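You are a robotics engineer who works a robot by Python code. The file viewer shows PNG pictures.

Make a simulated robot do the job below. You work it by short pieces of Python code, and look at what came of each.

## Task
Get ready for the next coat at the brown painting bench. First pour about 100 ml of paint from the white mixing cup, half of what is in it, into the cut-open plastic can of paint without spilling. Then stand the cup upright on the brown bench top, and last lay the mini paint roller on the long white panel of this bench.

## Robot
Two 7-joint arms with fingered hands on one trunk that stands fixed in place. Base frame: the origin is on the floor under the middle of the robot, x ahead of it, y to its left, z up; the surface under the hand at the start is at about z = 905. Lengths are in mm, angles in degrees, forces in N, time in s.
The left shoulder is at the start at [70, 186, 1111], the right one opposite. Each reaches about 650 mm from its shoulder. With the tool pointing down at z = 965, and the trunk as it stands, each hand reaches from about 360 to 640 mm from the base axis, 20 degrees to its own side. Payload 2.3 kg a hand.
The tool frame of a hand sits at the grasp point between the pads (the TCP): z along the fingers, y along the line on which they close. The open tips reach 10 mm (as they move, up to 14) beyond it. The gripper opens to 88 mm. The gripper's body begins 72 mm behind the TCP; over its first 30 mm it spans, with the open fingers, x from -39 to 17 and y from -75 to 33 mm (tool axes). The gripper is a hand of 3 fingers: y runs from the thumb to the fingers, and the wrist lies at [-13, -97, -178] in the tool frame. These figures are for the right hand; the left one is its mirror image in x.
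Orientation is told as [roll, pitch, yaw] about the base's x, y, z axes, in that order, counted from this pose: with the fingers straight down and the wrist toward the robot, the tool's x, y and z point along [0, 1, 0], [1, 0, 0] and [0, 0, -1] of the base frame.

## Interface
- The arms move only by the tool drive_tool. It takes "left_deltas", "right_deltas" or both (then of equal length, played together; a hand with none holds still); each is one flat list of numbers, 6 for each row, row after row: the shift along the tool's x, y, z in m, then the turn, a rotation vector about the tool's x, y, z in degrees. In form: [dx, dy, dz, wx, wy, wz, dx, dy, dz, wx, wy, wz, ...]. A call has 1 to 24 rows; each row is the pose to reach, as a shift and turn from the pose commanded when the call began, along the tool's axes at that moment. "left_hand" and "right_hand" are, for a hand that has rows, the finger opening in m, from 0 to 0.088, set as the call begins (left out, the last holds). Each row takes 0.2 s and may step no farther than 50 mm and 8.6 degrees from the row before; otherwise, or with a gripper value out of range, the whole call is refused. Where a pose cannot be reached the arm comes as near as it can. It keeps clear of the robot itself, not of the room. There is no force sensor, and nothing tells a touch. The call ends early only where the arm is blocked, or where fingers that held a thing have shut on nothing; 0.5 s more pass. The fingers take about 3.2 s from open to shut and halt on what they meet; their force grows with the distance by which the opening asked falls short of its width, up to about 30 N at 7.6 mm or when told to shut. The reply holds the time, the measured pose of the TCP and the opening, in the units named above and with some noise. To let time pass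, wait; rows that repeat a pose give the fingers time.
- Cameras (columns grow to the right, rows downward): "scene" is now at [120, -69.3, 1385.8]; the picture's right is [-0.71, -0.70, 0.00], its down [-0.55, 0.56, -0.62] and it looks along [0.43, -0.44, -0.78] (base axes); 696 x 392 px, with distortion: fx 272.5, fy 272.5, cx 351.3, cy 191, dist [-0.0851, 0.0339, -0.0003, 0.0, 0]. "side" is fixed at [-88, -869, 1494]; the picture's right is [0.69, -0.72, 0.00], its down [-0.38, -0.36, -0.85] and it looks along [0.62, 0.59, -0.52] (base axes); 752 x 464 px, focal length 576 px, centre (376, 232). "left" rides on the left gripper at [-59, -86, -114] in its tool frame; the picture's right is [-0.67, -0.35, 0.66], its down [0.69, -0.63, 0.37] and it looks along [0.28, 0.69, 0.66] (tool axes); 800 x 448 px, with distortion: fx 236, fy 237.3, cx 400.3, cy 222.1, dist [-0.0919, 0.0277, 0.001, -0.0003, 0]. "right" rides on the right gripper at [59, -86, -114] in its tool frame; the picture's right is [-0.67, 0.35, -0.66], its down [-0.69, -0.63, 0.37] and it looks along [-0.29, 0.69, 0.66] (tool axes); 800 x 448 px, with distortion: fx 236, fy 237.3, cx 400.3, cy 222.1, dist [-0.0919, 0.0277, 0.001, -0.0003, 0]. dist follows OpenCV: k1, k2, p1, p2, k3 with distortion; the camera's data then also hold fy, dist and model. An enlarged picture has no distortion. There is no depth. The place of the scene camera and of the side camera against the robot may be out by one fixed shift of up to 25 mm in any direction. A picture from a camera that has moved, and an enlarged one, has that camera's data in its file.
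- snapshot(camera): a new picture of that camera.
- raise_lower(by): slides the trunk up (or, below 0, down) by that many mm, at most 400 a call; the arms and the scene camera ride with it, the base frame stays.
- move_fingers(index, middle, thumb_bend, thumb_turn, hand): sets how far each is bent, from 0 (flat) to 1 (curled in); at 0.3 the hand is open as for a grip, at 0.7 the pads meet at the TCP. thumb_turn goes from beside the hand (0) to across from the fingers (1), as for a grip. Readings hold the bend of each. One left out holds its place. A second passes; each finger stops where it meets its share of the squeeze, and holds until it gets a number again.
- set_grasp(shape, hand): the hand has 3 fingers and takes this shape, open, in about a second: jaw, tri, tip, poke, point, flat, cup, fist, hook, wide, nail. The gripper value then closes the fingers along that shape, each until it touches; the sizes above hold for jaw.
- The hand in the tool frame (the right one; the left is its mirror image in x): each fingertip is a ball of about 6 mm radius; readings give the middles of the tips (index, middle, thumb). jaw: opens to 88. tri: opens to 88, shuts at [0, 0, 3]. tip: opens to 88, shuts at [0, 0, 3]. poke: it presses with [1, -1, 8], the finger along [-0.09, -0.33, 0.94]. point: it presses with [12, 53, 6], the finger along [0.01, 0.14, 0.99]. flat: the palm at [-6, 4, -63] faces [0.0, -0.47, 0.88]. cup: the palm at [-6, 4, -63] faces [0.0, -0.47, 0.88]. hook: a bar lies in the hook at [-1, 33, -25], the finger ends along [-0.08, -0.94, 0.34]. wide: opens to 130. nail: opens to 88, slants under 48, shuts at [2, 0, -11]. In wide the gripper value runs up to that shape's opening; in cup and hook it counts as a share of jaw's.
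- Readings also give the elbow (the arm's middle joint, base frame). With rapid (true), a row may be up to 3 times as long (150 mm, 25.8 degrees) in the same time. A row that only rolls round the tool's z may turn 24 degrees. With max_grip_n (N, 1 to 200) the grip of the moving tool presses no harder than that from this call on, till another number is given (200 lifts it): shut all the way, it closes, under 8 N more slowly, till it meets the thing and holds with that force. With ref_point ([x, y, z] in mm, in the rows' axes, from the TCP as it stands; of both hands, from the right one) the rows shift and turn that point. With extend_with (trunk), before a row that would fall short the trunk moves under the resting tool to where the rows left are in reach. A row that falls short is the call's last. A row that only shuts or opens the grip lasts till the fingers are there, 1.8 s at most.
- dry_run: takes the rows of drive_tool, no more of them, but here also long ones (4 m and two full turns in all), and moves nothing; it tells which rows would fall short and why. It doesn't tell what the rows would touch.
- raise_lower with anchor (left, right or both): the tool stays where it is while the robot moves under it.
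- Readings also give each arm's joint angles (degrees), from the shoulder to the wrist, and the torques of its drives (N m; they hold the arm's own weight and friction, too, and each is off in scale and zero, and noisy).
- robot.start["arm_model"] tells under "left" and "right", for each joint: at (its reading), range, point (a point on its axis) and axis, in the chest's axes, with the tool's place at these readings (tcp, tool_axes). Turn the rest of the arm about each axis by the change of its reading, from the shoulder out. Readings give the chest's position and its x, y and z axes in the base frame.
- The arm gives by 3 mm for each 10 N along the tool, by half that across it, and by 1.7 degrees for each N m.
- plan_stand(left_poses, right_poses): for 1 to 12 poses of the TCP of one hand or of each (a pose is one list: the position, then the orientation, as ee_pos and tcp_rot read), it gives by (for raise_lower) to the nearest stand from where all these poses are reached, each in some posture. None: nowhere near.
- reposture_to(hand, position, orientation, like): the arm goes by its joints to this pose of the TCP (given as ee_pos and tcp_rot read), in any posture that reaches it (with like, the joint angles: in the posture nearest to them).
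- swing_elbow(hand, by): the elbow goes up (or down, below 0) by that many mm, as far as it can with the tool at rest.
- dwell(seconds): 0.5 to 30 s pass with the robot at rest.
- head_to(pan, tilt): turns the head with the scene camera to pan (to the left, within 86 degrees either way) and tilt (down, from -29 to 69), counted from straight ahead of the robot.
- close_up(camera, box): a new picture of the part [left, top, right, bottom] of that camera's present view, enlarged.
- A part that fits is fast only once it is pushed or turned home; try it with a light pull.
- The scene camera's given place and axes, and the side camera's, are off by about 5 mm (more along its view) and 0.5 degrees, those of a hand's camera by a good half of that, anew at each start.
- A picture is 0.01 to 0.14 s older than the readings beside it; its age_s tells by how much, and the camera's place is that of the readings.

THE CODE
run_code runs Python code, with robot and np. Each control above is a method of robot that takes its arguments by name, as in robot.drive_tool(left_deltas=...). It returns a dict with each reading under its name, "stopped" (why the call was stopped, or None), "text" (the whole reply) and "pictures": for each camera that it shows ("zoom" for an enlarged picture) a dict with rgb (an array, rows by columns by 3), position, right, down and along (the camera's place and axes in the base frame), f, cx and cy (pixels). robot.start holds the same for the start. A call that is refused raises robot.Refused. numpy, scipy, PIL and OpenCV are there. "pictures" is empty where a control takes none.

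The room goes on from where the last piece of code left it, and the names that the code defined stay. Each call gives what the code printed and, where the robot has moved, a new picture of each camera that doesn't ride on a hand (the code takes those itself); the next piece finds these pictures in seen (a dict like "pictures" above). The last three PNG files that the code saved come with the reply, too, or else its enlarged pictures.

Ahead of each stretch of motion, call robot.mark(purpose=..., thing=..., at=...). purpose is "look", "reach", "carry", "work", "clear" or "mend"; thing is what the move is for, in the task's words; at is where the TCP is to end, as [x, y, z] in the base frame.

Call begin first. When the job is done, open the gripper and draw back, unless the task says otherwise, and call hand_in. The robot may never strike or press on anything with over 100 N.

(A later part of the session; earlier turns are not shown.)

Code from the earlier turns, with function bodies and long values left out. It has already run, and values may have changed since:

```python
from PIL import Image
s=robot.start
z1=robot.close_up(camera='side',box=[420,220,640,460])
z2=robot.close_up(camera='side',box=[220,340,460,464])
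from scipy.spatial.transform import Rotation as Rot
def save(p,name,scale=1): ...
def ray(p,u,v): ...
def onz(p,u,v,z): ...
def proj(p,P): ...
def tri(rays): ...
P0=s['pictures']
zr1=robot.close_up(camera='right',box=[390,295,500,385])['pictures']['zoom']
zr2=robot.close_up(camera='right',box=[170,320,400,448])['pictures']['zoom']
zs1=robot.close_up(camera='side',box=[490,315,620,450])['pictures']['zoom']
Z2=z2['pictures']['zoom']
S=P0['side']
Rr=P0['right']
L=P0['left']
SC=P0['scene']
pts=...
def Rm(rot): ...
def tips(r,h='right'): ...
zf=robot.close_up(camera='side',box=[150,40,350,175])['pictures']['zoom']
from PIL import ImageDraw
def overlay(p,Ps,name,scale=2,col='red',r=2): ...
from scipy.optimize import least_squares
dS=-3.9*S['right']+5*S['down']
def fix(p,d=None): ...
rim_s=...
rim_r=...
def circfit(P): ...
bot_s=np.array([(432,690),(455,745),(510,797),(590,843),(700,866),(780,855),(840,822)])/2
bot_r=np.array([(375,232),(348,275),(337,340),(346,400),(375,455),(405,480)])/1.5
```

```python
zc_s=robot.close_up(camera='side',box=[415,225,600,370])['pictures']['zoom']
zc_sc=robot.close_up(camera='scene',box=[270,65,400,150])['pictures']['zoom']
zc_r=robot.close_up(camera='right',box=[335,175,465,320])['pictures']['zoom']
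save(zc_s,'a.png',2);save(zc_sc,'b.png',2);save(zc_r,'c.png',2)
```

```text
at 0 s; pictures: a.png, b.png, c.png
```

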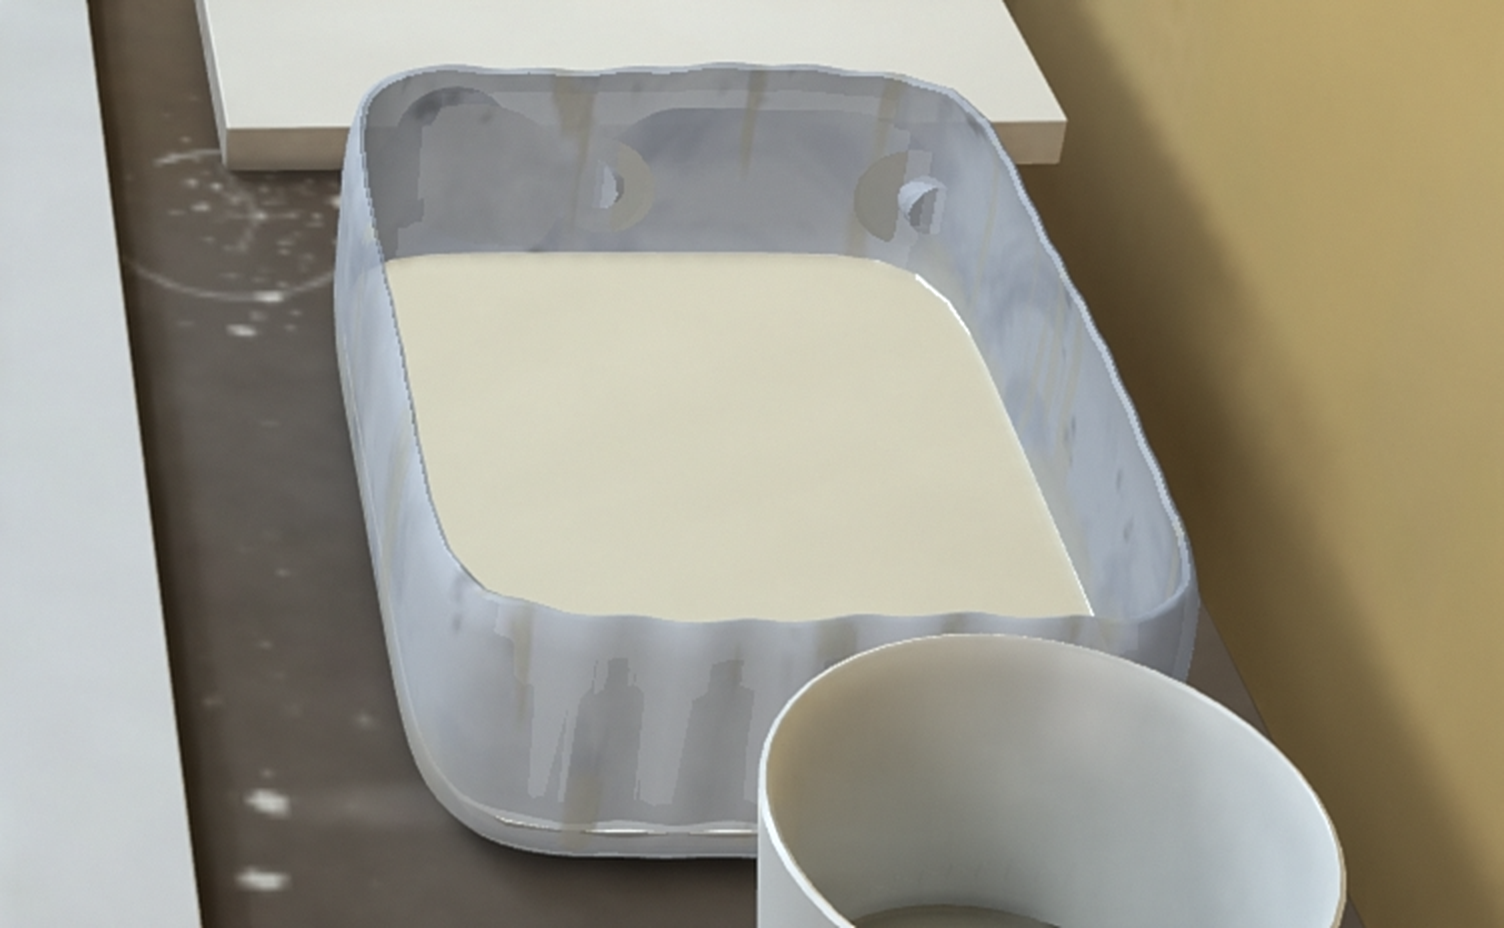

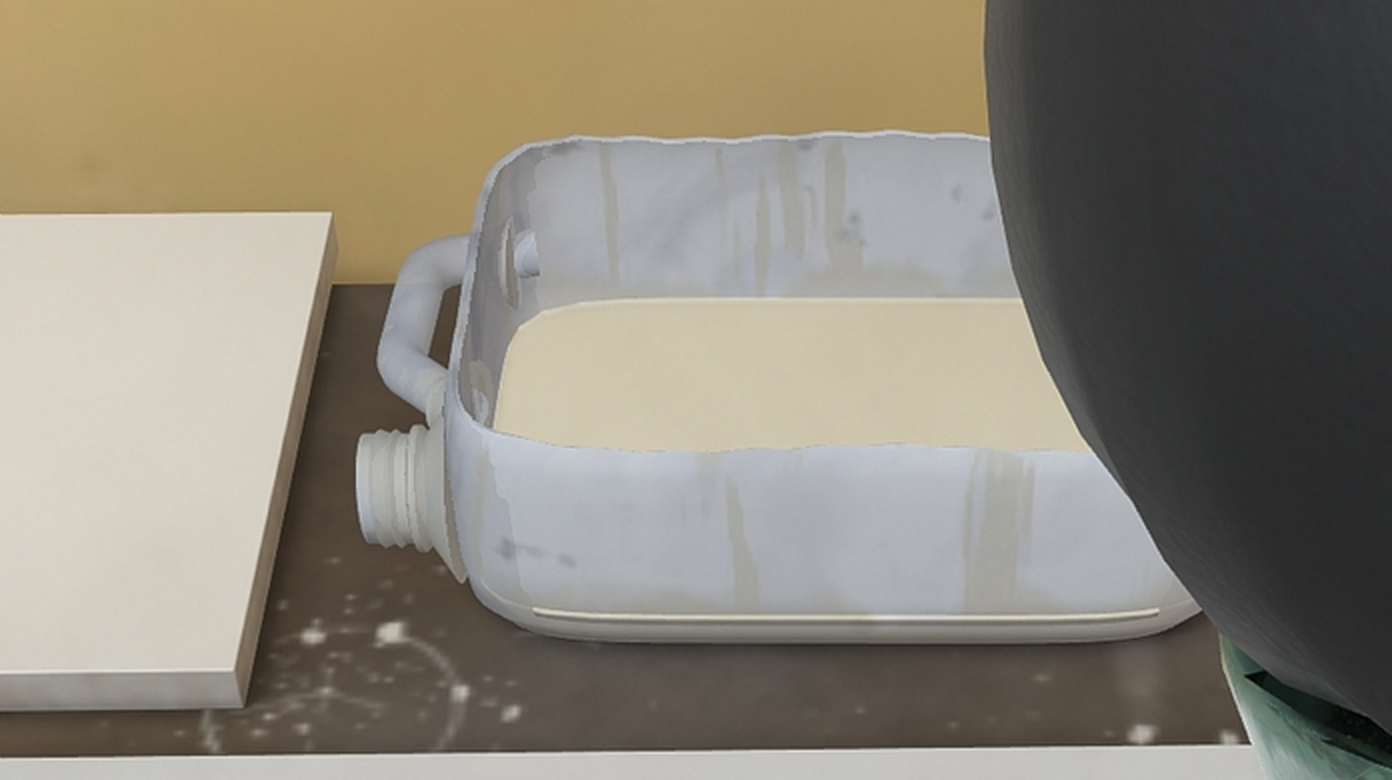

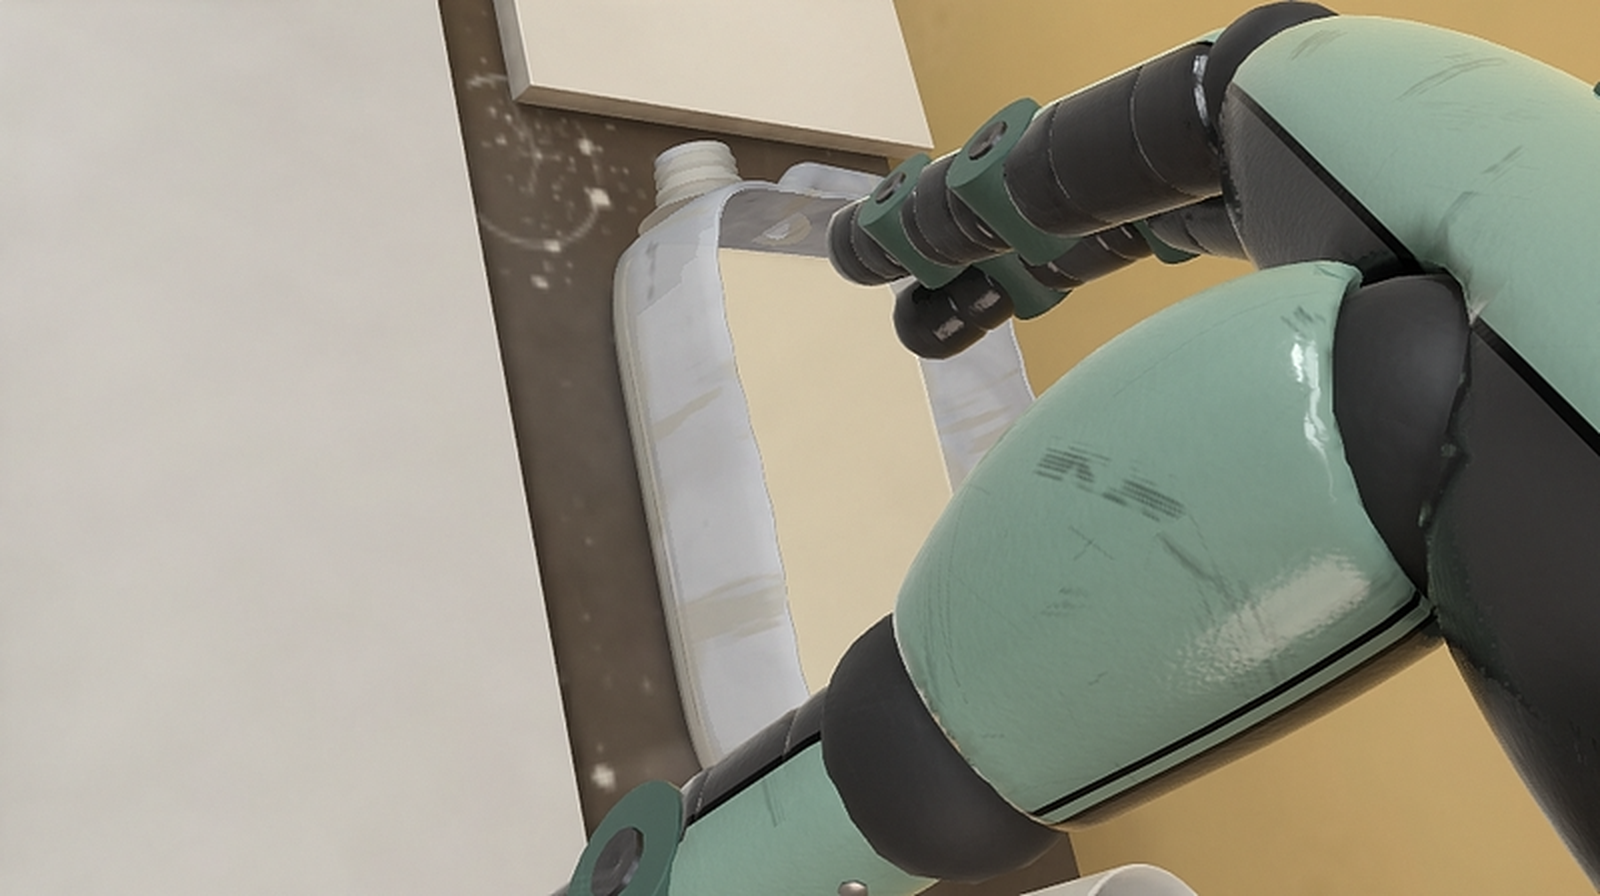

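```python
def px(u,v,sc): return ((u+.5)/sc-.5,(v+.5)/sc-.5)
# camera error: 6 numbers in the camera's own frame, plus a shared base shift for side and scene
names=['side','scene','right','left']
def corr(p,name,x=None):
    x=CAL if x is None else x
    i=names.index(name);e=x[3+6*i:9+6*i]
    M=np.c_[p['right'],p['down'],p['along']]
    M2=M@Rot.from_rotvec(e[3:],degrees=True).as_matrix()
    q=dict(p);q['position']=p['position']+M@e[:3]+(x[:3] if i<2 else 0)
    q['right'],q['down'],q['along']=M2.T
    return q
OBS={'spot1':[('side',Z2,583,272),('right',zr2,*px(986,192,1.5))],
'spot2':[('side',Z2,243,344),('right',zr2,*px(613,493,1.5))],
'spot3':[('side',zc_s,*px(267,802,2)),('right',zc_r,*px(603,776,2)),('scene',zc_sc,*px(1141,734,2))],
'spot4':[('side',zc_s,*px(241,330,2)),('right',zc_r,*px(540,282,2)),('scene',zc_sc,*px(511,713,2))],
'spot5':[('side',zc_s,*px(268,297,2)),('right',zc_r,*px(551,246,2)),('scene',zc_sc,*px(460,692,2))],
'spot6':[('right',zc_r,*px(599,198,2)),('scene',zc_sc,*px(389,632,2))],
'spot7':[('side',zc_s,*px(263,880,2)),('scene',zc_sc,*px(1228,738,2))],
'wirebend':[('side',Z2,278,342),('right',zr2,*px(684,503,1.5))],
'wirebend2':[('side',Z2,257,243),('right',zr2,*px(625,338,1.5))],
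'handlefront':[('side',Z2,356,343),('right',zr2,*px(783,457,1.5))],
'smallA':[('side',zc_s,*px(226,128,2)),('right',zc_r,*px(530,84,2)),('scene',zc_sc,*px(233,670,2)),('left',L,*px(827,163,1.5))],
'smallB':[('side',zc_s,*px(1066,120,2)),('right',zc_r,*px(934,149,2)),('scene',zc_sc,*px(333,212,2)),('left',L,*px(825,41,1.5))]}
KN=[]
for P,uv in zip(np.vstack([tips(s),tips(s,'left')]),[(1187,637),(1247,662),(758,806),(578,305),(543,297),(184,395)]):
    KN.append(('side',zf,*px(*uv,2),P))
def angres(name,p,u,v,X,x):
    q=corr(p,name,x);o,d=ray(q,u,v);w=X-o
    return np.cross(w,d)
def bundle():
    keys=list(OBS)
    X0=np.array([tri([ray(p,u,v) for n,p,u,v in OBS[k]])[0] for k in keys])
    sig=np.r_[[12]*3,[4,4,6,.4,.4,.4]*2,[2,2,3,.25,.25,.25]*2]
    def f(y):
        x=y[:27];zb=y[27];X=y[28:].reshape(-1,3);r=[x/sig]
        for k,Xk in zip(keys,X):
            for n,p,u,v in OBS[k]: r.append(angres(n,p,u,v,Xk,x)/(2.5 if p.get('dist') is not None else .8))
            if k.startswith('spot'): r.append([(Xk[2]-zb)/.3])
        for n,p,u,v,P in KN: r.append(angres(n,p,u,v,P,x)/1.2)
        return np.concatenate(r)
    sol=least_squares(f,np.r_[np.zeros(27),905,X0.ravel()])
    cov=np.linalg.inv(sol.jac.T@sol.jac)
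    print('cost',sol.cost,'bench',sol.x[27],'+-',cov[27,27]**.5)
    return sol.x[:27],sol.x[27],dict(zip(keys,sol.x[28:].reshape(-1,3)))
CAL,ZB,XP=bundle()
with np.printoptions(precision=2): print(CAL[:3],'\n',CAL[3:].reshape(4,6))
for k in XP: print(k,XP[k])
for z in range(1000,1025,5):
    print(z,circfit(np.array([onz(corr(zs1,'side'),u,v,z) for u,v in rim_s])),circfit(np.array([onz(corr(zr1,'right'),u,v,z) for u,v in rim_r])))
for z in (900,905,910):
    print(z,circfit(np.array([onz(corr(zs1,'side'),u,v,z) for u,v in bot_s])),circfit(np.array([onz(corr(zr1,'right'),u,v,z) for u,v in bot_r])))
A=np.array([.7238,.69,0]);B=np.array([.69,-.7238,0]);Zv=np.array([0,0,1.])
def ab(P): P=np.array(P);return np.stack([P@A,P@B,P@Zv],-1)
def W(a,b,z): return a*A+b*B+z*Zv
cs=corr(zc_s,'side');csc=corr(zc_sc,'scene')
for z in (970,980,990):
    print(z,[ab(onz(cs,*px(u,v,2),z)) for u,v in [(700,65),(700,620),(400,330),(1100,340)]],[ab(onz(csc,*px(u,v,2),z)) for u,v in [(470,280),(800,448),(800,135)]])
print('can foot',ab(onz(cs,*px(650,856,2),ZB+3)),'bench back',ab(onz(cs,*px(1250,700,2),ZB)),ab(onz(corr(zr1,'right'),*px(713,622,1.5),ZB)))
Sc=corr(S,'side')
print('panel',[ab(onz(Sc,u,v,ZB+18)) for u,v in [(217,376.5),(422,374),(391,120),(291,121)]])
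```

```text
cost 7.455624381784674 bench 904.5854035357793 +- 2.7407430777321706
[-1.37  7.3  -8.93] 
 [[ 2.93 -0.18  0.55  0.18 -0.09 -0.23]
 [-0.19  3.47 -3.25 -0.08 -0.17  0.2 ]
 [-1.65  0.47 -4.26 -0.1  -0.19  0.07]
 [ 0.68 -0.23 -0.55  0.02  0.12  0.11]]
spot1 [ 320.3 -528.6  904.6]
spot2 [ 198.7 -456.   904.6]
spot3 [ 420.4 -490.4  904.6]
spot4 [ 557.3 -370.2  904.6]
spot5 [ 574.5 -365.4  904.6]
spot6 [ 610.5 -368.4  904.6]
spot7 [ 400.7 -505.7  904.6]
wirebend [ 203.8 -472.7  915.5]
wirebend2 [ 229.2 -429.2  917.9]
handlefront [ 224.  -495.2  916. ]
smallA [ 614.2 -316.8  919.2]
smallB [ 784.4 -486.8  919. ]
1000 (array([ 435.2, -660.6]), np.float64(53.37914238860986), np.float64(0.1933776773053109)) (array([ 431.2, -676.7]), np.float64(53.82840825203781), np.float64(0.5791833482089739))
1005 (array([ 429.8, -662.7]), np.float64(52.82876787408877), np.float64(0.19138382464108472)) (array([ 427.9, -670.8]), np.float64(53.02612886285769), np.float64(0.5705509758629815))
1010 (array([ 424.4, -664.8]), np.float64(52.27839335957619), np.float64(0.1893899719768786)) (array([ 424.6, -664.9]), np.float64(52.22384947367763), np.float64(0.5619186035169594))
1015 (array([ 419. , -666.9]), np.float64(51.72801884506509), np.float64(0.1873961193126591)) (array([ 421.4, -659.1]), np.float64(51.421570084498214), np.float64(0.5532862311709621))
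1020 (array([ 413.6, -669. ]), np.float64(51.17764433054754), np.float64(0.18540226664843892)) (array([ 418.1, -653.2]), np.float64(50.619290695318305), np.float64(0.5446538588249706))
900 (array([ 428.8, -662.9]), np.float64(41.35909590314147), np.float64(0.2523712238669061)) (array([ 426.4, -668.9]), np.float64(40.20242607036523), np.float64(0.12119561888642237))
905 (array([ 424.4, -664.6]), np.float64(41.00555990674624), np.float64(0.25021396413783514)) (array([ 423.9, -664.5]), np.float64(39.74082977329137), np.float64(0.11980407478405294))
910 (array([ 420. , -666.3]), np.float64(40.652023910368996), np.float64(0.24805670440874966)) (array([ 421.5, -660.1]), np.float64(39.2792334762288), np.float64(0.1184125306817076))
970 [array([178.5, 773.7, 970. ]), array([-48.1, 733.1, 970. ]), array([ 57.4, 680.5, 970. ]), array([ 54.5, 846.5, 970. ])] [array([164.3, 770.2, 970. ]), array([ 63.7, 688.3, 970. ]), array([ 67.6, 853. , 970. ])]
980 [array([162.3, 769.6, 980. ]), array([-59.9, 729.8, 980. ]), array([ 43.5, 678.2, 980. ]), array([ 40.7, 841. , 980. ])] [array([161.4, 754.3, 980. ]), array([ 63.2, 674.4, 980. ]), array([ 67., 835., 980.])]
990 [array([146. , 765.6, 990. ]), array([-71.8, 726.5, 990. ]), array([ 29.6, 676. , 990. ]), array([ 26.8, 835.5, 990. ])] [array([158.4, 738.4, 990. ]), array([ 62.7, 660.5, 990. ]), array([ 66.4, 817.1, 990. ])]
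can foot [-54.2 728.  907.6] bench back [  1.6 878.4 904.6] [-272.8  885.   904.6]
panel [array([-105.6,  353.5,  922.6]), array([-99.5, 626. , 922.6]), array([858.8, 602.6, 922.6]), array([848.2, 328.3, 922.6])]
at 0 s; pictures: none, as the robot has not moved
```

```python
CUP=np.array([424.5,-664.8,904.8])
c1=corr(zs1,'side');c2=corr(zr1,'right')
lev_s=[px(*a,2) for a in [(540,368),(580,356),(630,352),(700,360),(770,384),(830,416),(870,447),(888,468)]]
lev_r=[px(*a,1.5) for a in [(583,262),(598,300),(607,350),(607,390),(601,420)]]
for z in (938,940,942,944,946,948):
    print(z,np.array([np.linalg.norm((onz(c1,u,v,z)-CUP)[:2]) for u,v in lev_s]),np.array([np.linalg.norm((onz(c2,u,v,z)-CUP)[:2]) for u,v in lev_r]))
# silhouette: distance of rays to axis
def axdist(p,u,v,C=CUP,ax=Zv):
    o,d=ray(p,u,v);n=np.cross(d,ax);n/=np.linalg.norm(n)
    t=np.linalg.lstsq(np.c_[d,-ax],C-o,rcond=None)[0]
    return np.array([(o-C)@n,t[1]])
for uv in [(432,280),(431,400),(429,520),(428,650),(1030,432),(980,540),(925,657),(868,780)]: print(axdist(c1,*px(*uv,2)))
for uv in [(400,216),(500,187),(610,156),(425,487),(550,517),(680,548)]: print('r',axdist(c2,*px(*uv,1.5)))
def vol(tilt,rb,rt,H,n=400):
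    t=np.tan(np.radians(tilt));h=(np.arange(n)+.5)/n*H;r=rb+(rt-rb)*h/H
    x0=rt-(H-h)/t;c=np.clip(x0/r,-1,1)
    return (r*r*(np.arccos(c)-c*np.sqrt(1-c*c))).sum()*H/n/1000
for t in (45,50,54,56,58,60,62,64,66,67,68,70): print(t,round(vol(t,39,50.5,103),1))
# finger geometry
czf=corr(zf,'side');Rt=Rm(s['right_tcp_rot']);T=np.array(s['right_ee_pos'])
def ontool(p,u,v,x,R=Rt,T=T):
    o,d=ray(p,u,v);o=R.T@(o-T);d=R.T@d;return o+d*(x-o[0])/d[0]
for nm,uv,x in [('mMCP',(1135,305),-15),('mPIP',(1255,462),-12),('mDIP',(1265,588),-10),('mtip',(1247,662),-9),('iPIP',(1122,478),10),('iDIP',(1163,575),7),('tbase',(805,300),0),('tMCP',(787,510),0),('tIP',(765,690),0),('ttip',(758,806),0),('flangeL',(480,125),-13),('flangeR',(910,50),-13)]:
    print(nm,ontool(czf,*px(*uv,2),x))
```

```text
938 [49.7 51.1 51.9 52.4 51.8 51.2 50.5 49.5] [50.7 52.2 52.9 52.8 51.7]
940 [48.  49.2 49.8 50.2 49.6 49.2 48.7 47.8] [48.5 49.8 50.5 50.5 49.4]
942 [46.3 47.3 47.8 48.  47.5 47.2 46.9 46.2] [46.4 47.4 48.  48.1 47.3]
944 [44.7 45.4 45.7 45.8 45.3 45.3 45.2 44.6] [44.2 45.  45.5 45.7 45.1]
946 [43.1 43.6 43.6 43.6 43.2 43.3 43.5 43.1] [42.1 42.6 43.1 43.4 43. ]
948 [41.6 41.7 41.6 41.4 41.  41.4 41.8 41.6] [40.1 40.2 40.6 41.1 40.9]
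[-50.5  86.5]
[-47.3  58. ]
[-44.1  28.2]
[-40.3  -5.3]
[50.7 88.9]
[47.6 61.4]
[44.  30.1]
[40.1 -4.5]
r [-39.5  -5.5]
r [-45.1  42.5]
r [-50.4  89.8]
r [40.8 -0.5]
r [46.6 52.1]
r [51.8 99.3]
45 306.5
50 252.2
54 207.0
56 185.4
58 164.7
60 145.0
62 126.4
64 108.7
66 92.1
67 84.3
68 76.6
70 62.2
mMCP [-15.   24.5 -69.7]
mPIP [-12.   51.6 -35.4]
mDIP [-10.   54.3 -11. ]
mtip [-9.  50.2  2.1]
iPIP [ 10.   39.5 -30.1]
iDIP [  7.   45.1 -11.4]
tbase [  0.  -29.9 -79. ]
tMCP [  0.  -37.4 -46.4]
tIP [  0.  -45.4 -17.9]
ttip [  0.  -49.3   1.5]
flangeL [ -13.   -90.2 -119.7]
flangeR [ -13.   -15.  -117.3]
at 0 s; pictures: none, as the robot has not moved
```

```python
AM=s['arm_model']['right']
q0=np.array(AM['at']);RNG=np.array(AM['range'])
def fk(q,r=s):
    R=np.eye(3);t=np.zeros(3);P=[]
    for i in range(7):
        p=np.array(AM['point'][i]);a=np.array(AM['axis'][i]);a=a/np.linalg.norm(a)
        P.append(R@p+t)
        Ri=Rot.from_rotvec(a*np.radians(q[i]-q0[i])).as_matrix()
        t=t+R@(p-Ri@p);R=R@Ri
    C=np.array(r['chest axes']).T;c=np.array(r['chest position'])
    return C@(R@np.array(AM['tcp'])+t)+c, C@R@np.array(AM['tool_axes']).T, np.array(P)@C.T+c
print(fk(q0)[0],fk(q0)[2])
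def ik(P,R,qi,r=s,w=0.02):
    def f(q):
        p,Rq,_=fk(q,r);return np.r_[p-P,Rot.from_matrix(Rq@R.T).as_rotvec()*200,(q-qi)*w]
    so=least_squares(f,np.clip(qi,RNG[:,0]+1.1,RNG[:,1]-1.1),bounds=(RNG[:,0]+1,RNG[:,1]-1),max_nfev=60)
    return so.x,np.linalg.norm(so.fun[:6])
def Rg(psi,phi):
    ps,ph=np.radians([psi,phi]);f=np.sin(ps)*A+np.cos(ps)*B;f/=np.linalg.norm(f)
    z=f*np.cos(ph)-Zv*np.sin(ph);y=np.cross(f,Zv);return np.c_[np.cross(y,z),y,z]
def rpy(R): return Rot.from_matrix(R@np.array([[0,1,0],[1,0,0],[0,0,-1.]]).T).as_euler('xyz',degrees=True)
def interp(P1,R1,P2,R2,n):
    rv=Rot.from_matrix(R1.T@R2).as_rotvec()
    return [(P1+(P2-P1)*k/n,R1@Rot.from_rotvec(rv*k/n).as_matrix()) for k in range(1,n+1)]
def track(path,q,show=4,r=s):
    for i,(P,R) in enumerate(path):
        q,e=ik(P,R,q,r)
        if (i+1)%show==0 or i==len(path)-1 or e>1: J=fk(q,r)[2];print(i,q.round(),'e',round(e,1),'elb',ab(J[3]).round(),'j6',ab(J[5]).round(),'wr',ab(J[6]).round())
    return q
for psi,phi in [(30,20),(15,20),(30,12)]:
    print('==',psi,phi)
    R=Rg(psi,phi);G=CUP+Zv*62+R[:,2]*8
    q=track(interp(T,Rt,G-R[:,2]*100,R,16)+interp(G-R[:,2]*100,R,G,R,4),q0)
    d=Rot.from_rotvec(Zv*np.radians(psi-30)).apply(A);axis=np.cross(Zv,d)
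    lip0=CUP+Zv*105+d*52
    path=[]
    for t,lip in [(0,lip0+Zv*90),(15,W(0,760,1095)),(35,W(50,760,1070)),(55,W(70,760,1040)),(68,W(70,760,1025))]:
        Q=Rot.from_rotvec(axis*np.radians(t)).as_matrix();path.append((lip+Q@(G-lip0),Q@R))
    track(path,q,1)
```

```text
[ 295.6 -341.7 1220. ] [[  70.6 -132.6 1110.8]
 [  70.6 -186.4 1110.8]
 [  95.6 -171.7 1173.1]
 [ 156.7 -160.  1322.4]
 [ 175.6 -217.5 1360.3]
 [ 198.3 -354.3 1397.5]
 [ 231.4 -354.3 1353.7]]
== 30 20
3 [ 156.   -1.  -88.  101. -103.   78.  106.] e 0.0 elb [ -22.  260. 1320.] j6 [-167.  415. 1305.] wr [-141.  450. 1272.]
7 [155.  14. -83. 109. -78.  65. 102.] e 0.0 elb [ -61.  305. 1306.] j6 [-203.  430. 1210.] wr [-183.  476. 1186.]
11 [149.  30. -71. 106. -48.  57. 100.] e 0.0 elb [ -97.  351. 1267.] j6 [-210.  456. 1121.] wr [-202.  508. 1104.]
15 [137.  46. -53.  89. -17.  45. 100.] e 0.0 elb [-120.  387. 1209.] j6 [-196.  502. 1047.] wr [-204.  555. 1032.]
19 [104.  48. -29.  50.  -5.  24. 100.] e 0.0 elb [ -96.  412. 1126.] j6 [-149.  584. 1013.] wr [-157.  636.  998.]
0 [129.  45. -40.  58. -13.  16.  99.] e 0.0 elb [-102.  397. 1193.] j6 [-149.  584. 1103.] wr [-157.  636. 1088.]
1 [114.  16. -56.  70.  10.  15. 100.] e 0.0 elb [  13.  381. 1188.] j6 [ -48.  570. 1111.] wr [ -59.  622. 1099.]
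2 [ 97.   4. -76.  65.  17.   4. 102.] e 0.0 elb [  61.  366. 1134.] j6 [  11.  570. 1101.] wr [  -4.  622. 1094.]
3 [ 85.   1. -92.  59.  15.  -5. 104.] e 0.0 elb [  70.  359. 1090.] j6 [  44.  570. 1083.] wr [  27.  622. 1081.]
4 [ 79.   1. -99.  56.  12.  -8. 103.] e 0.0 elb [  68.  358. 1072.] j6 [  54.  570. 1073.] wr [  37.  622. 1074.]
== 15 20
3 [ 156.   -6.  -88.  107. -100.   75.  105.] e 0.0 elb [  -8.  249. 1320.] j6 [-155.  402. 1302.] wr [-131.  439. 1269.]
7 [151.   5. -81. 120. -66.  62.  98.] e 0.0 elb [ -27.  293. 1306.] j6 [-171.  410. 1203.] wr [-158.  458. 1181.]
11 [139.  18. -66. 118. -24.  56.  98.] e 0.0 elb [ -34.  350. 1264.] j6 [-155.  440. 1115.] wr [-159.  492. 1099.]
15 [121.  26. -50.  97.  15.  40. 102.] e 0.0 elb [ -30.  389. 1202.] j6 [-125.  500. 1047.] wr [-146.  548. 1032.]
19 [ 90.  30. -55.  49.  48.  10.  95.] e 0.0 elb [ -31.  408. 1097.] j6 [-100.  591. 1013.] wr [-122.  639.  998.]
0 [111.  28. -57.  58.  37.   7.  88.] e 0.0 elb [ -31.  401. 1169.] j6 [-100.  591. 1103.] wr [-122.  639. 1088.]
1 [120.  15. -40.  69.  84.  27.  19.] e 0.1 elb [  12.  373. 1205.] j6 [   3.  564. 1111.] wr [ -21.  611. 1098.]
2 [115.  13. -32.  58.  95.  41. -12.] e 0.0 elb [  29.  374. 1185.] j6 [  61.  566. 1101.] wr [  33.  613. 1094.]
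3 [107.  12. -29.  46.  97.  50. -35.] e 0.0 elb [  38.  377. 1155.] j6 [  94.  569. 1083.] wr [  64.  615. 1081.]
4 [102.  13. -29.  39.  97.  53. -48.] e 0.0 elb [  39.  380. 1137.] j6 [ 104.  572. 1073.] wr [  74.  618. 1074.]
== 30 12
3 [ 157.   -0.  -87.  103. -102.   78.  103.] e 0.0 elb [ -28.  261. 1322.] j6 [-174.  414. 1297.] wr [-146.  449. 1265.]
7 [157.  18. -82. 110. -75.  67.  96.] e 0.0 elb [ -79.  308. 1304.] j6 [-213.  427. 1191.] wr [-191.  472. 1170.]
11 [154.  38. -69. 106. -45.  62.  92.] e 0.0 elb [-128.  353. 1258.] j6 [-218.  450. 1092.] wr [-209.  503. 1079.]
15 [145.  59. -47.  88. -18.  53.  87.] e 0.0 elb [-166.  382. 1187.] j6 [-201.  495. 1010.] wr [-208.  549. 1001.]
19 [101.  56. -10.  48.  -6.  32.  87.] e 0.0 elb [-120.  410. 1113.] j6 [-152.  580.  990.] wr [-159.  633.  981.]
0 [131.  51. -31.  60.  -6.  26.  85.] e 0.0 elb [-122.  397. 1184.] j6 [-152.  580. 1080.] wr [-159.  633. 1071.]
1 [122.  26. -39.  72.  21.  31.  72.] e 0.0 elb [ -27.  388. 1203.] j6 [ -56.  565. 1089.] wr [ -65.  619. 1082.]
2 [111.  12. -49.  69.  41.  27.  55.] e 0.0 elb [  29.  377. 1175.] j6 [  -5.  565. 1084.] wr [ -16.  619. 1080.]
3 [102.   6. -57.  64.  56.  25.  34.] e 0.0 elb [  54.  369. 1147.] j6 [  23.  565. 1071.] wr [  12.  619. 1072.]
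4 [ 98.   4. -62.  63.  62.  24.  22.] e 0.0 elb [  61.  366. 1133.] j6 [  32.  565. 1066.] wr [  21.  619. 1069.]
at 0 s; pictures: none, as the robot has not moved
```

```python
CMD=[np.array(s['right_ee_pos'],float),Rm([0,0,0])]
def rows(path):
    P,R=CMD;out=[]
    for p,r in path: out+=list(R.T@(p-P)/1000)+list(Rot.from_matrix(R.T@r).as_rotvec(degrees=True))
    return [float(v) for v in out]
def steps(path):
    pp=[tuple(CMD)]+list(path)
    return max(np.linalg.norm(a[0]-b[0]) for a,b in zip(pp,pp[1:])),max(np.degrees(Rot.from_matrix(a[1].T@b[1]).magnitude()) for a,b in zip(pp,pp[1:]))
def rep(r):
    print('stopped',r['stopped'],'t',r['clock'],'pos',r['right_ee_pos'],'rot',r['right_tcp_rot'],'w',r['right_gripper_width'])
    print('err',np.array(r['right_ee_pos'])-CMD[0],Rot.from_matrix(Rm(r['right_tcp_rot'])@CMD[1].T).as_rotvec(degrees=True))
    print('q',r['right_joint angles'],'elbow',r['right_elbow'],'chest',r['chest position']);print('tips',r['right_fingertips'],'bend',r['right_bend'],'tq',r['right_joint torques'])
def go(path,**kw):
    global last
    last=robot.drive_tool(right_deltas=rows(path),**kw)
    CMD[0],CMD[1]=path[-1][0].copy(),path[-1][1].copy();rep(last);return last
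def ease(n,ramp=.25):
    t=(np.arange(n)+.5)/n;v=np.minimum(1,np.minimum(t,1-t)/ramp);return np.cumsum(v)/v.sum()
def line(P2,R2,n,ramp=.25,frm=None):
    P1,R1=CMD if frm is None else frm
    rv=Rot.from_matrix(R1.T@R2).as_rotvec()
    return [(P1+(P2-P1)*k,R1@Rot.from_rotvec(rv*k).as_matrix()) for k in ease(n,ramp)]
RG=Rg(26,17);G=CUP+Zv*57+RG[:,2]*5
PRE=G-RG[:,2]*85
path=line(PRE,RG,21,.2)
print(steps(path),PRE,rpy(RG))
d=robot.dry_run(right_deltas=rows(path+[(G,RG)]));print(d['text'])
```

```text
(np.float64(22.55830396012663), np.float64(7.457770212964689)) [ 352.8 -638.2  985.2] [  73.     0.  -110.4]
every row is in reach
right fingertips at the last pose, as now bent (base frame): [[413.0, -712.0, 965.0], [410.0, -712.0, 952.0], [445.0, -618.0, 961.0]]
at 0 s; pictures: scene, side
```

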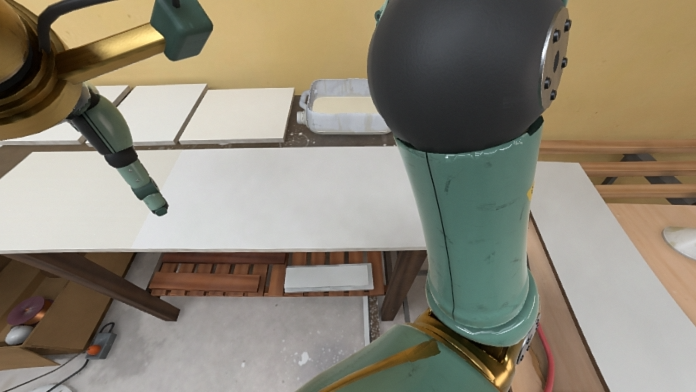

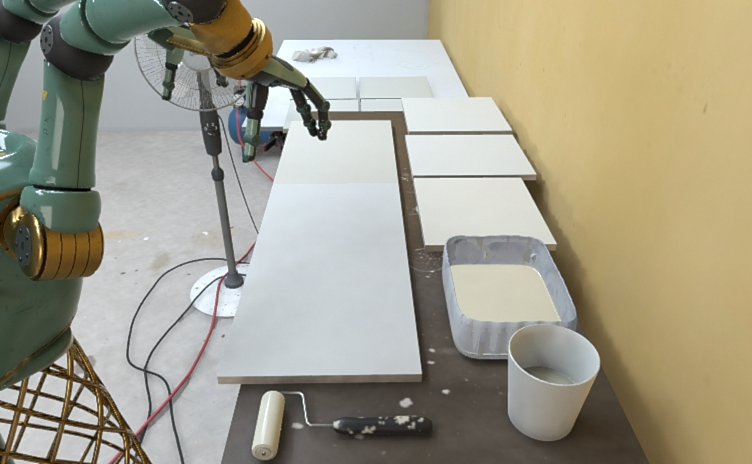

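```python
robot.mark(purpose='reach',thing='white mixing cup',at=[float(v) for v in G])
r=robot.set_grasp(shape='wide',hand='right');rep(r)
r=go(path,right_hand=0.13)
h1=robot.snapshot(camera='right')['pictures']['right'];save(h1,'a.png',1.5)
```

```text
stopped None t 0.9 pos [299.4, -343.5, 1217.8] rot [0.1, 0.1, -0.1] w 128.3
err [-0.2  0.2 -0.3] [ 0.1  0.1 -0.1]
q [158.1, -12.3, -87.1, 84.9, -119.9, 96.4, 106.5] elbow [156.7, -160.7, 1318.8] chest [4.3, -2.4, 1111.1]
tips [[5.5, 69.6, -11.1], [-9.1, 69.9, -11.0], [-1.0, -70.4, -12.3]] bend [0.14, 0.16, 0.0, 1.0] tq [2.75, -1.67, -1.06, -2.21, 0.37, -0.07, 0.03]
stopped None t 6.1 pos [350.2, -637.0, 985.2] rot [73.0, -0.1, -110.3] w 129.9
err [-2.6  1.2  0. ] [-0.1  0.   0.1]
q [133.7, 46.0, -46.6, 91.4, -6.3, 49.8, 93.5] elbow [186.1, -362.1, 1200.1] chest [4.4, -4.6, 1111.1]
tips [[5.2, 70.1, -13.2], [-9.1, 71.8, -11.9], [0.8, -71.6, -12.1]] bend [0.14, 0.15, 0.0, 1.0] tq [3.18, -5.29, -0.63, -2.18, 0.08, 0.52, 0.0]
at 6 s; pictures: scene, side, a.png
```

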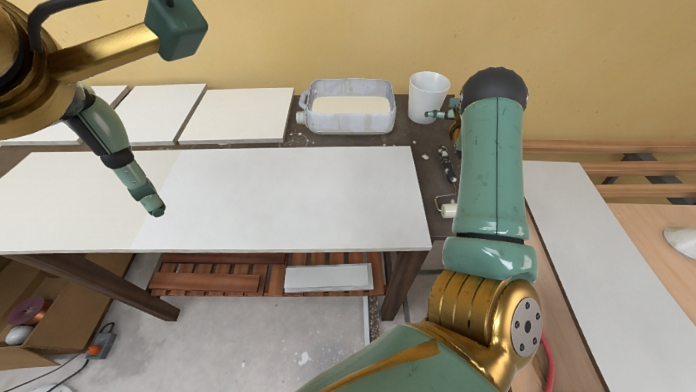

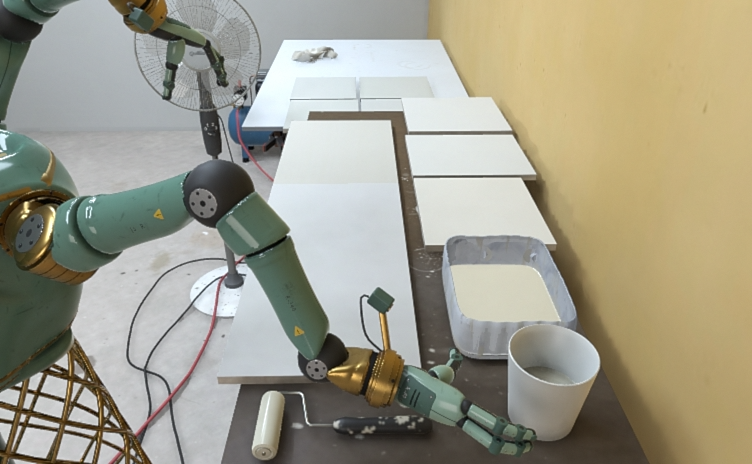

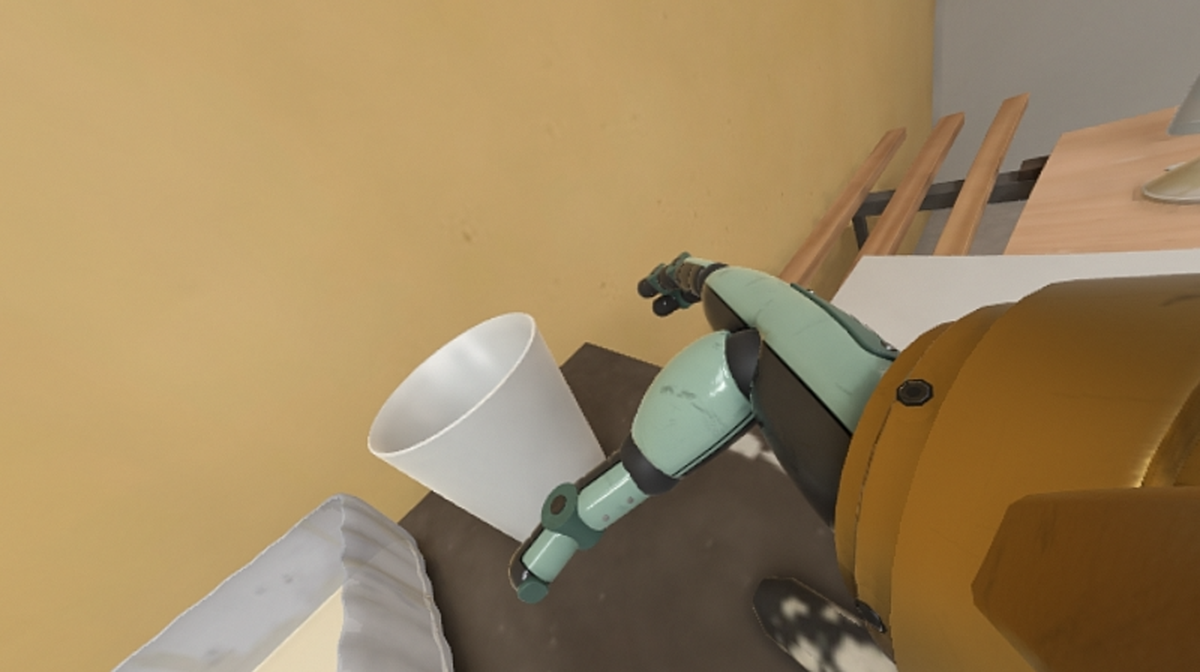

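```python
def circle(C,ax,r,n=48):
    u=np.cross(ax,[.3,.9,.1]);u/=np.linalg.norm(u);v=np.cross(ax,u);t=np.linspace(0,2*np.pi,n,endpoint=False)
    return C+r*(np.outer(np.cos(t),u)+np.outer(np.sin(t),v))
def cupwire(C=CUP,ax=Zv): return np.vstack([circle(C+ax*105.2,ax,52.3),circle(C,ax,40.8)])
zh1=robot.close_up(camera='right',box=[230,160,480,410])['pictures']['zoom']
zsc1=robot.close_up(camera='scene',box=[380,60,480,135])['pictures']['zoom']
zs2=robot.close_up(camera='side',box=[340,300,620,464])['pictures']['zoom']
r_pre=r
overlay(corr(zh1,'right'),np.vstack([cupwire(),tips(r)]),'a.png');overlay(corr(zsc1,'scene'),np.vstack([cupwire(),tips(r)]),'b.png');overlay(corr(zs2,'side'),np.vstack([cupwire(),tips(r)]),'c.png')
```

```text
at 6 s; pictures: a.png, b.png, c.png
```

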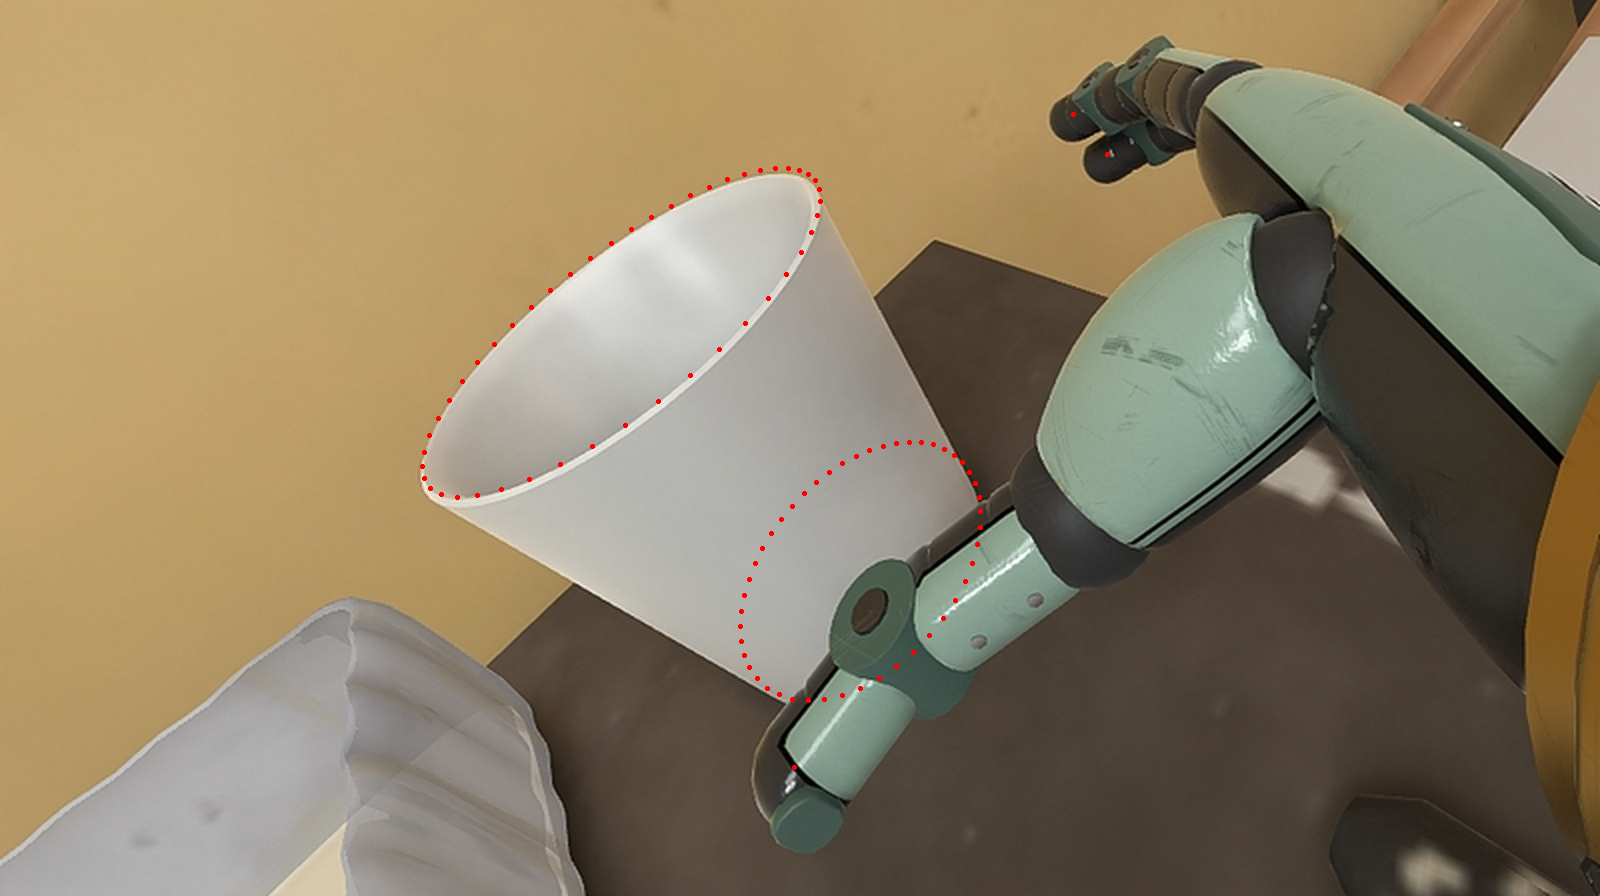

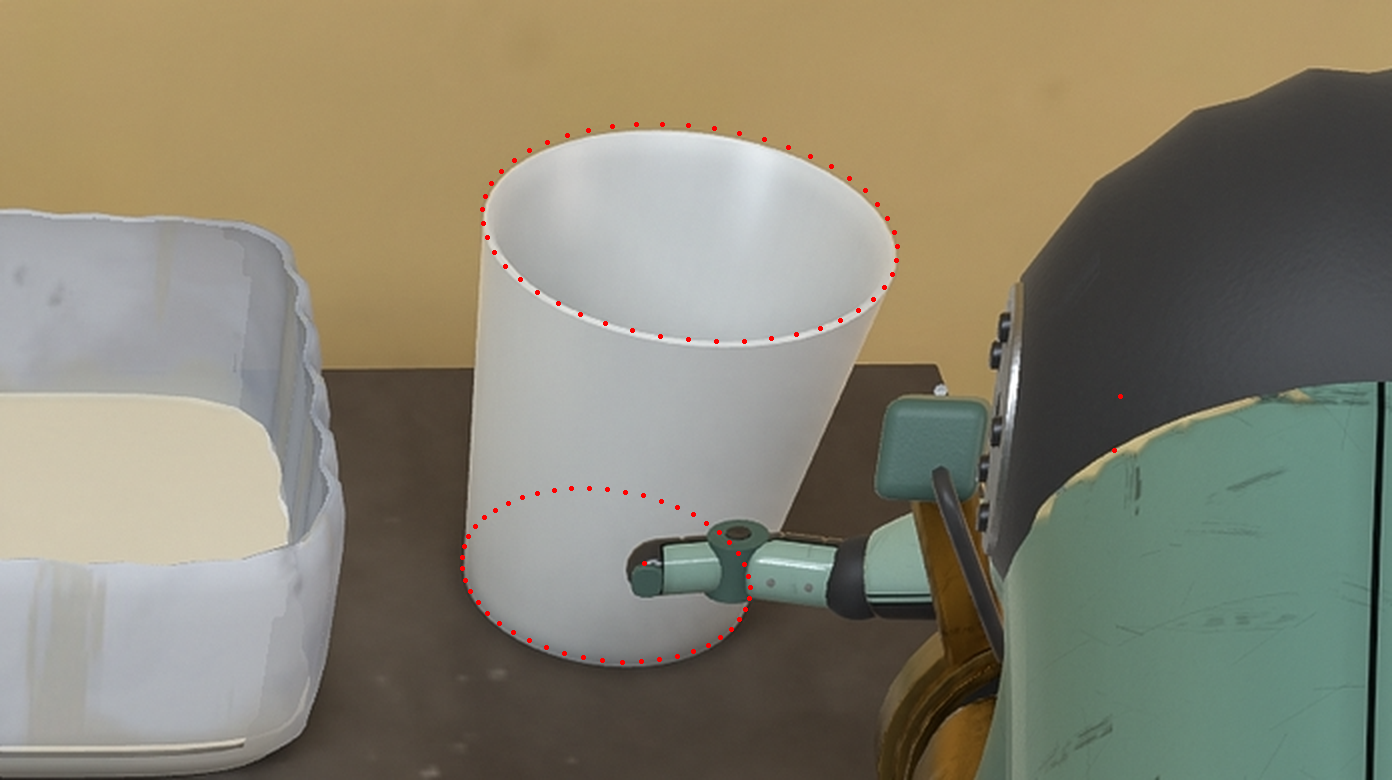

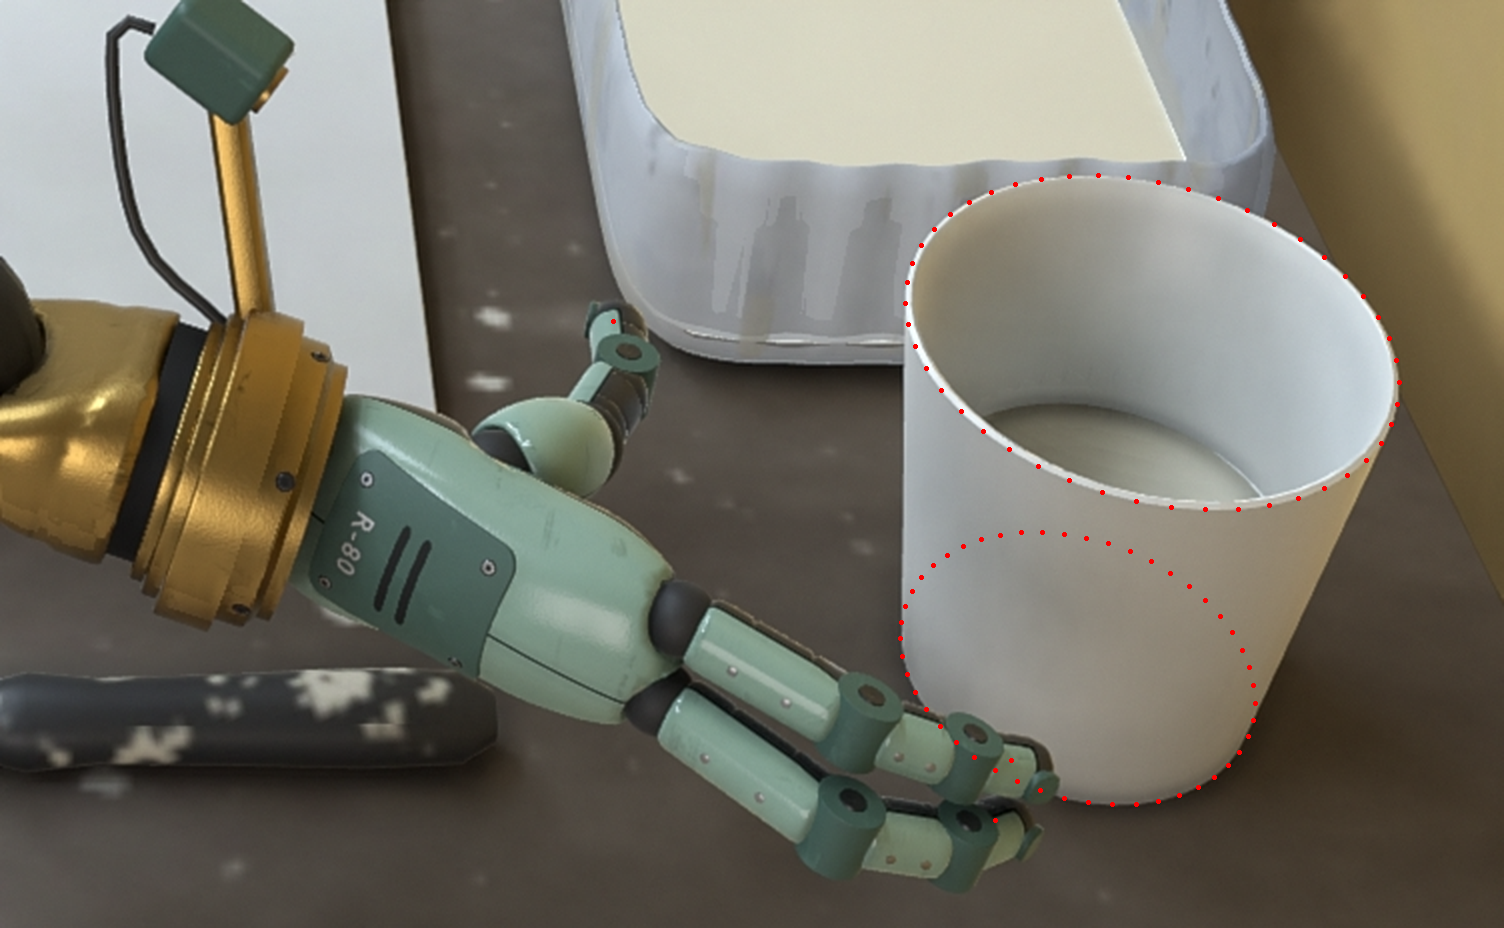

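```python
G2=G+RG[:,2]*1
r=go(line(G2,RG,7,.35),right_hand=0.118)
hA=robot.close_up(camera='right',box=[130,130,500,448])['pictures']['zoom'];rA=r
r=go([tuple(CMD)]*3,right_hand=0.0,max_grip_n=14)
hB=robot.close_up(camera='right',box=[130,130,500,448])['pictures']['zoom'];rB=r
zs3=robot.close_up(camera='side',box=[420,300,620,464])['pictures']['zoom']
zsc3=robot.close_up(camera='scene',box=[380,60,480,135])['pictures']['zoom']
overlay(corr(hB,'right'),np.vstack([cupwire(),tips(r)]),'a.png');overlay(corr(zsc3,'scene'),np.vstack([cupwire(),tips(r)]),'b.png');overlay(corr(zs3,'side'),np.vstack([cupwire(),tips(r)]),'c.png')
```

```text
stopped None t 7.9 pos [428.4, -665.1, 959.7] rot [73.1, -0.1, -110.2] w 117.8
err [-1.5  1.7 -0.3] [-0.1 -0.1  0.2]
q [106.5, 47.4, -26.7, 56.6, 6.7, 30.9, 89.3] elbow [215.4, -361.1, 1130.9] chest [4.6, -4.3, 1110.7]
tips [[5.1, 64.9, -6.9], [-9.6, 64.7, -6.3], [-0.7, -66.2, -8.2]] bend [0.19, 0.2, 0.0, 1.0] tq [4.18, -1.79, -0.6, -2.78, 0.02, 0.47, 0.02]
stopped None t 10.5 pos [428.2, -665.2, 959.7] rot [73.2, -0.1, -110.3] w 85.7
err [-1.7  1.6 -0.3] [-0.2 -0.2  0.1]
q [106.4, 47.3, -26.7, 56.7, 6.9, 31.1, 89.3] elbow [215.4, -361.1, 1130.9] chest [4.6, -4.6, 1110.6]
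tips [[4.7, 45.2, 4.3], [-8.2, 40.8, 3.7], [0.2, -53.3, -0.8]] bend [0.34, 0.38, 0.38, 0.97] tq [4.29, -2.55, -0.42, -2.99, -0.09, 0.43, 0.04]
at 10 s; pictures: scene, side, a.png, b.png, c.png
```

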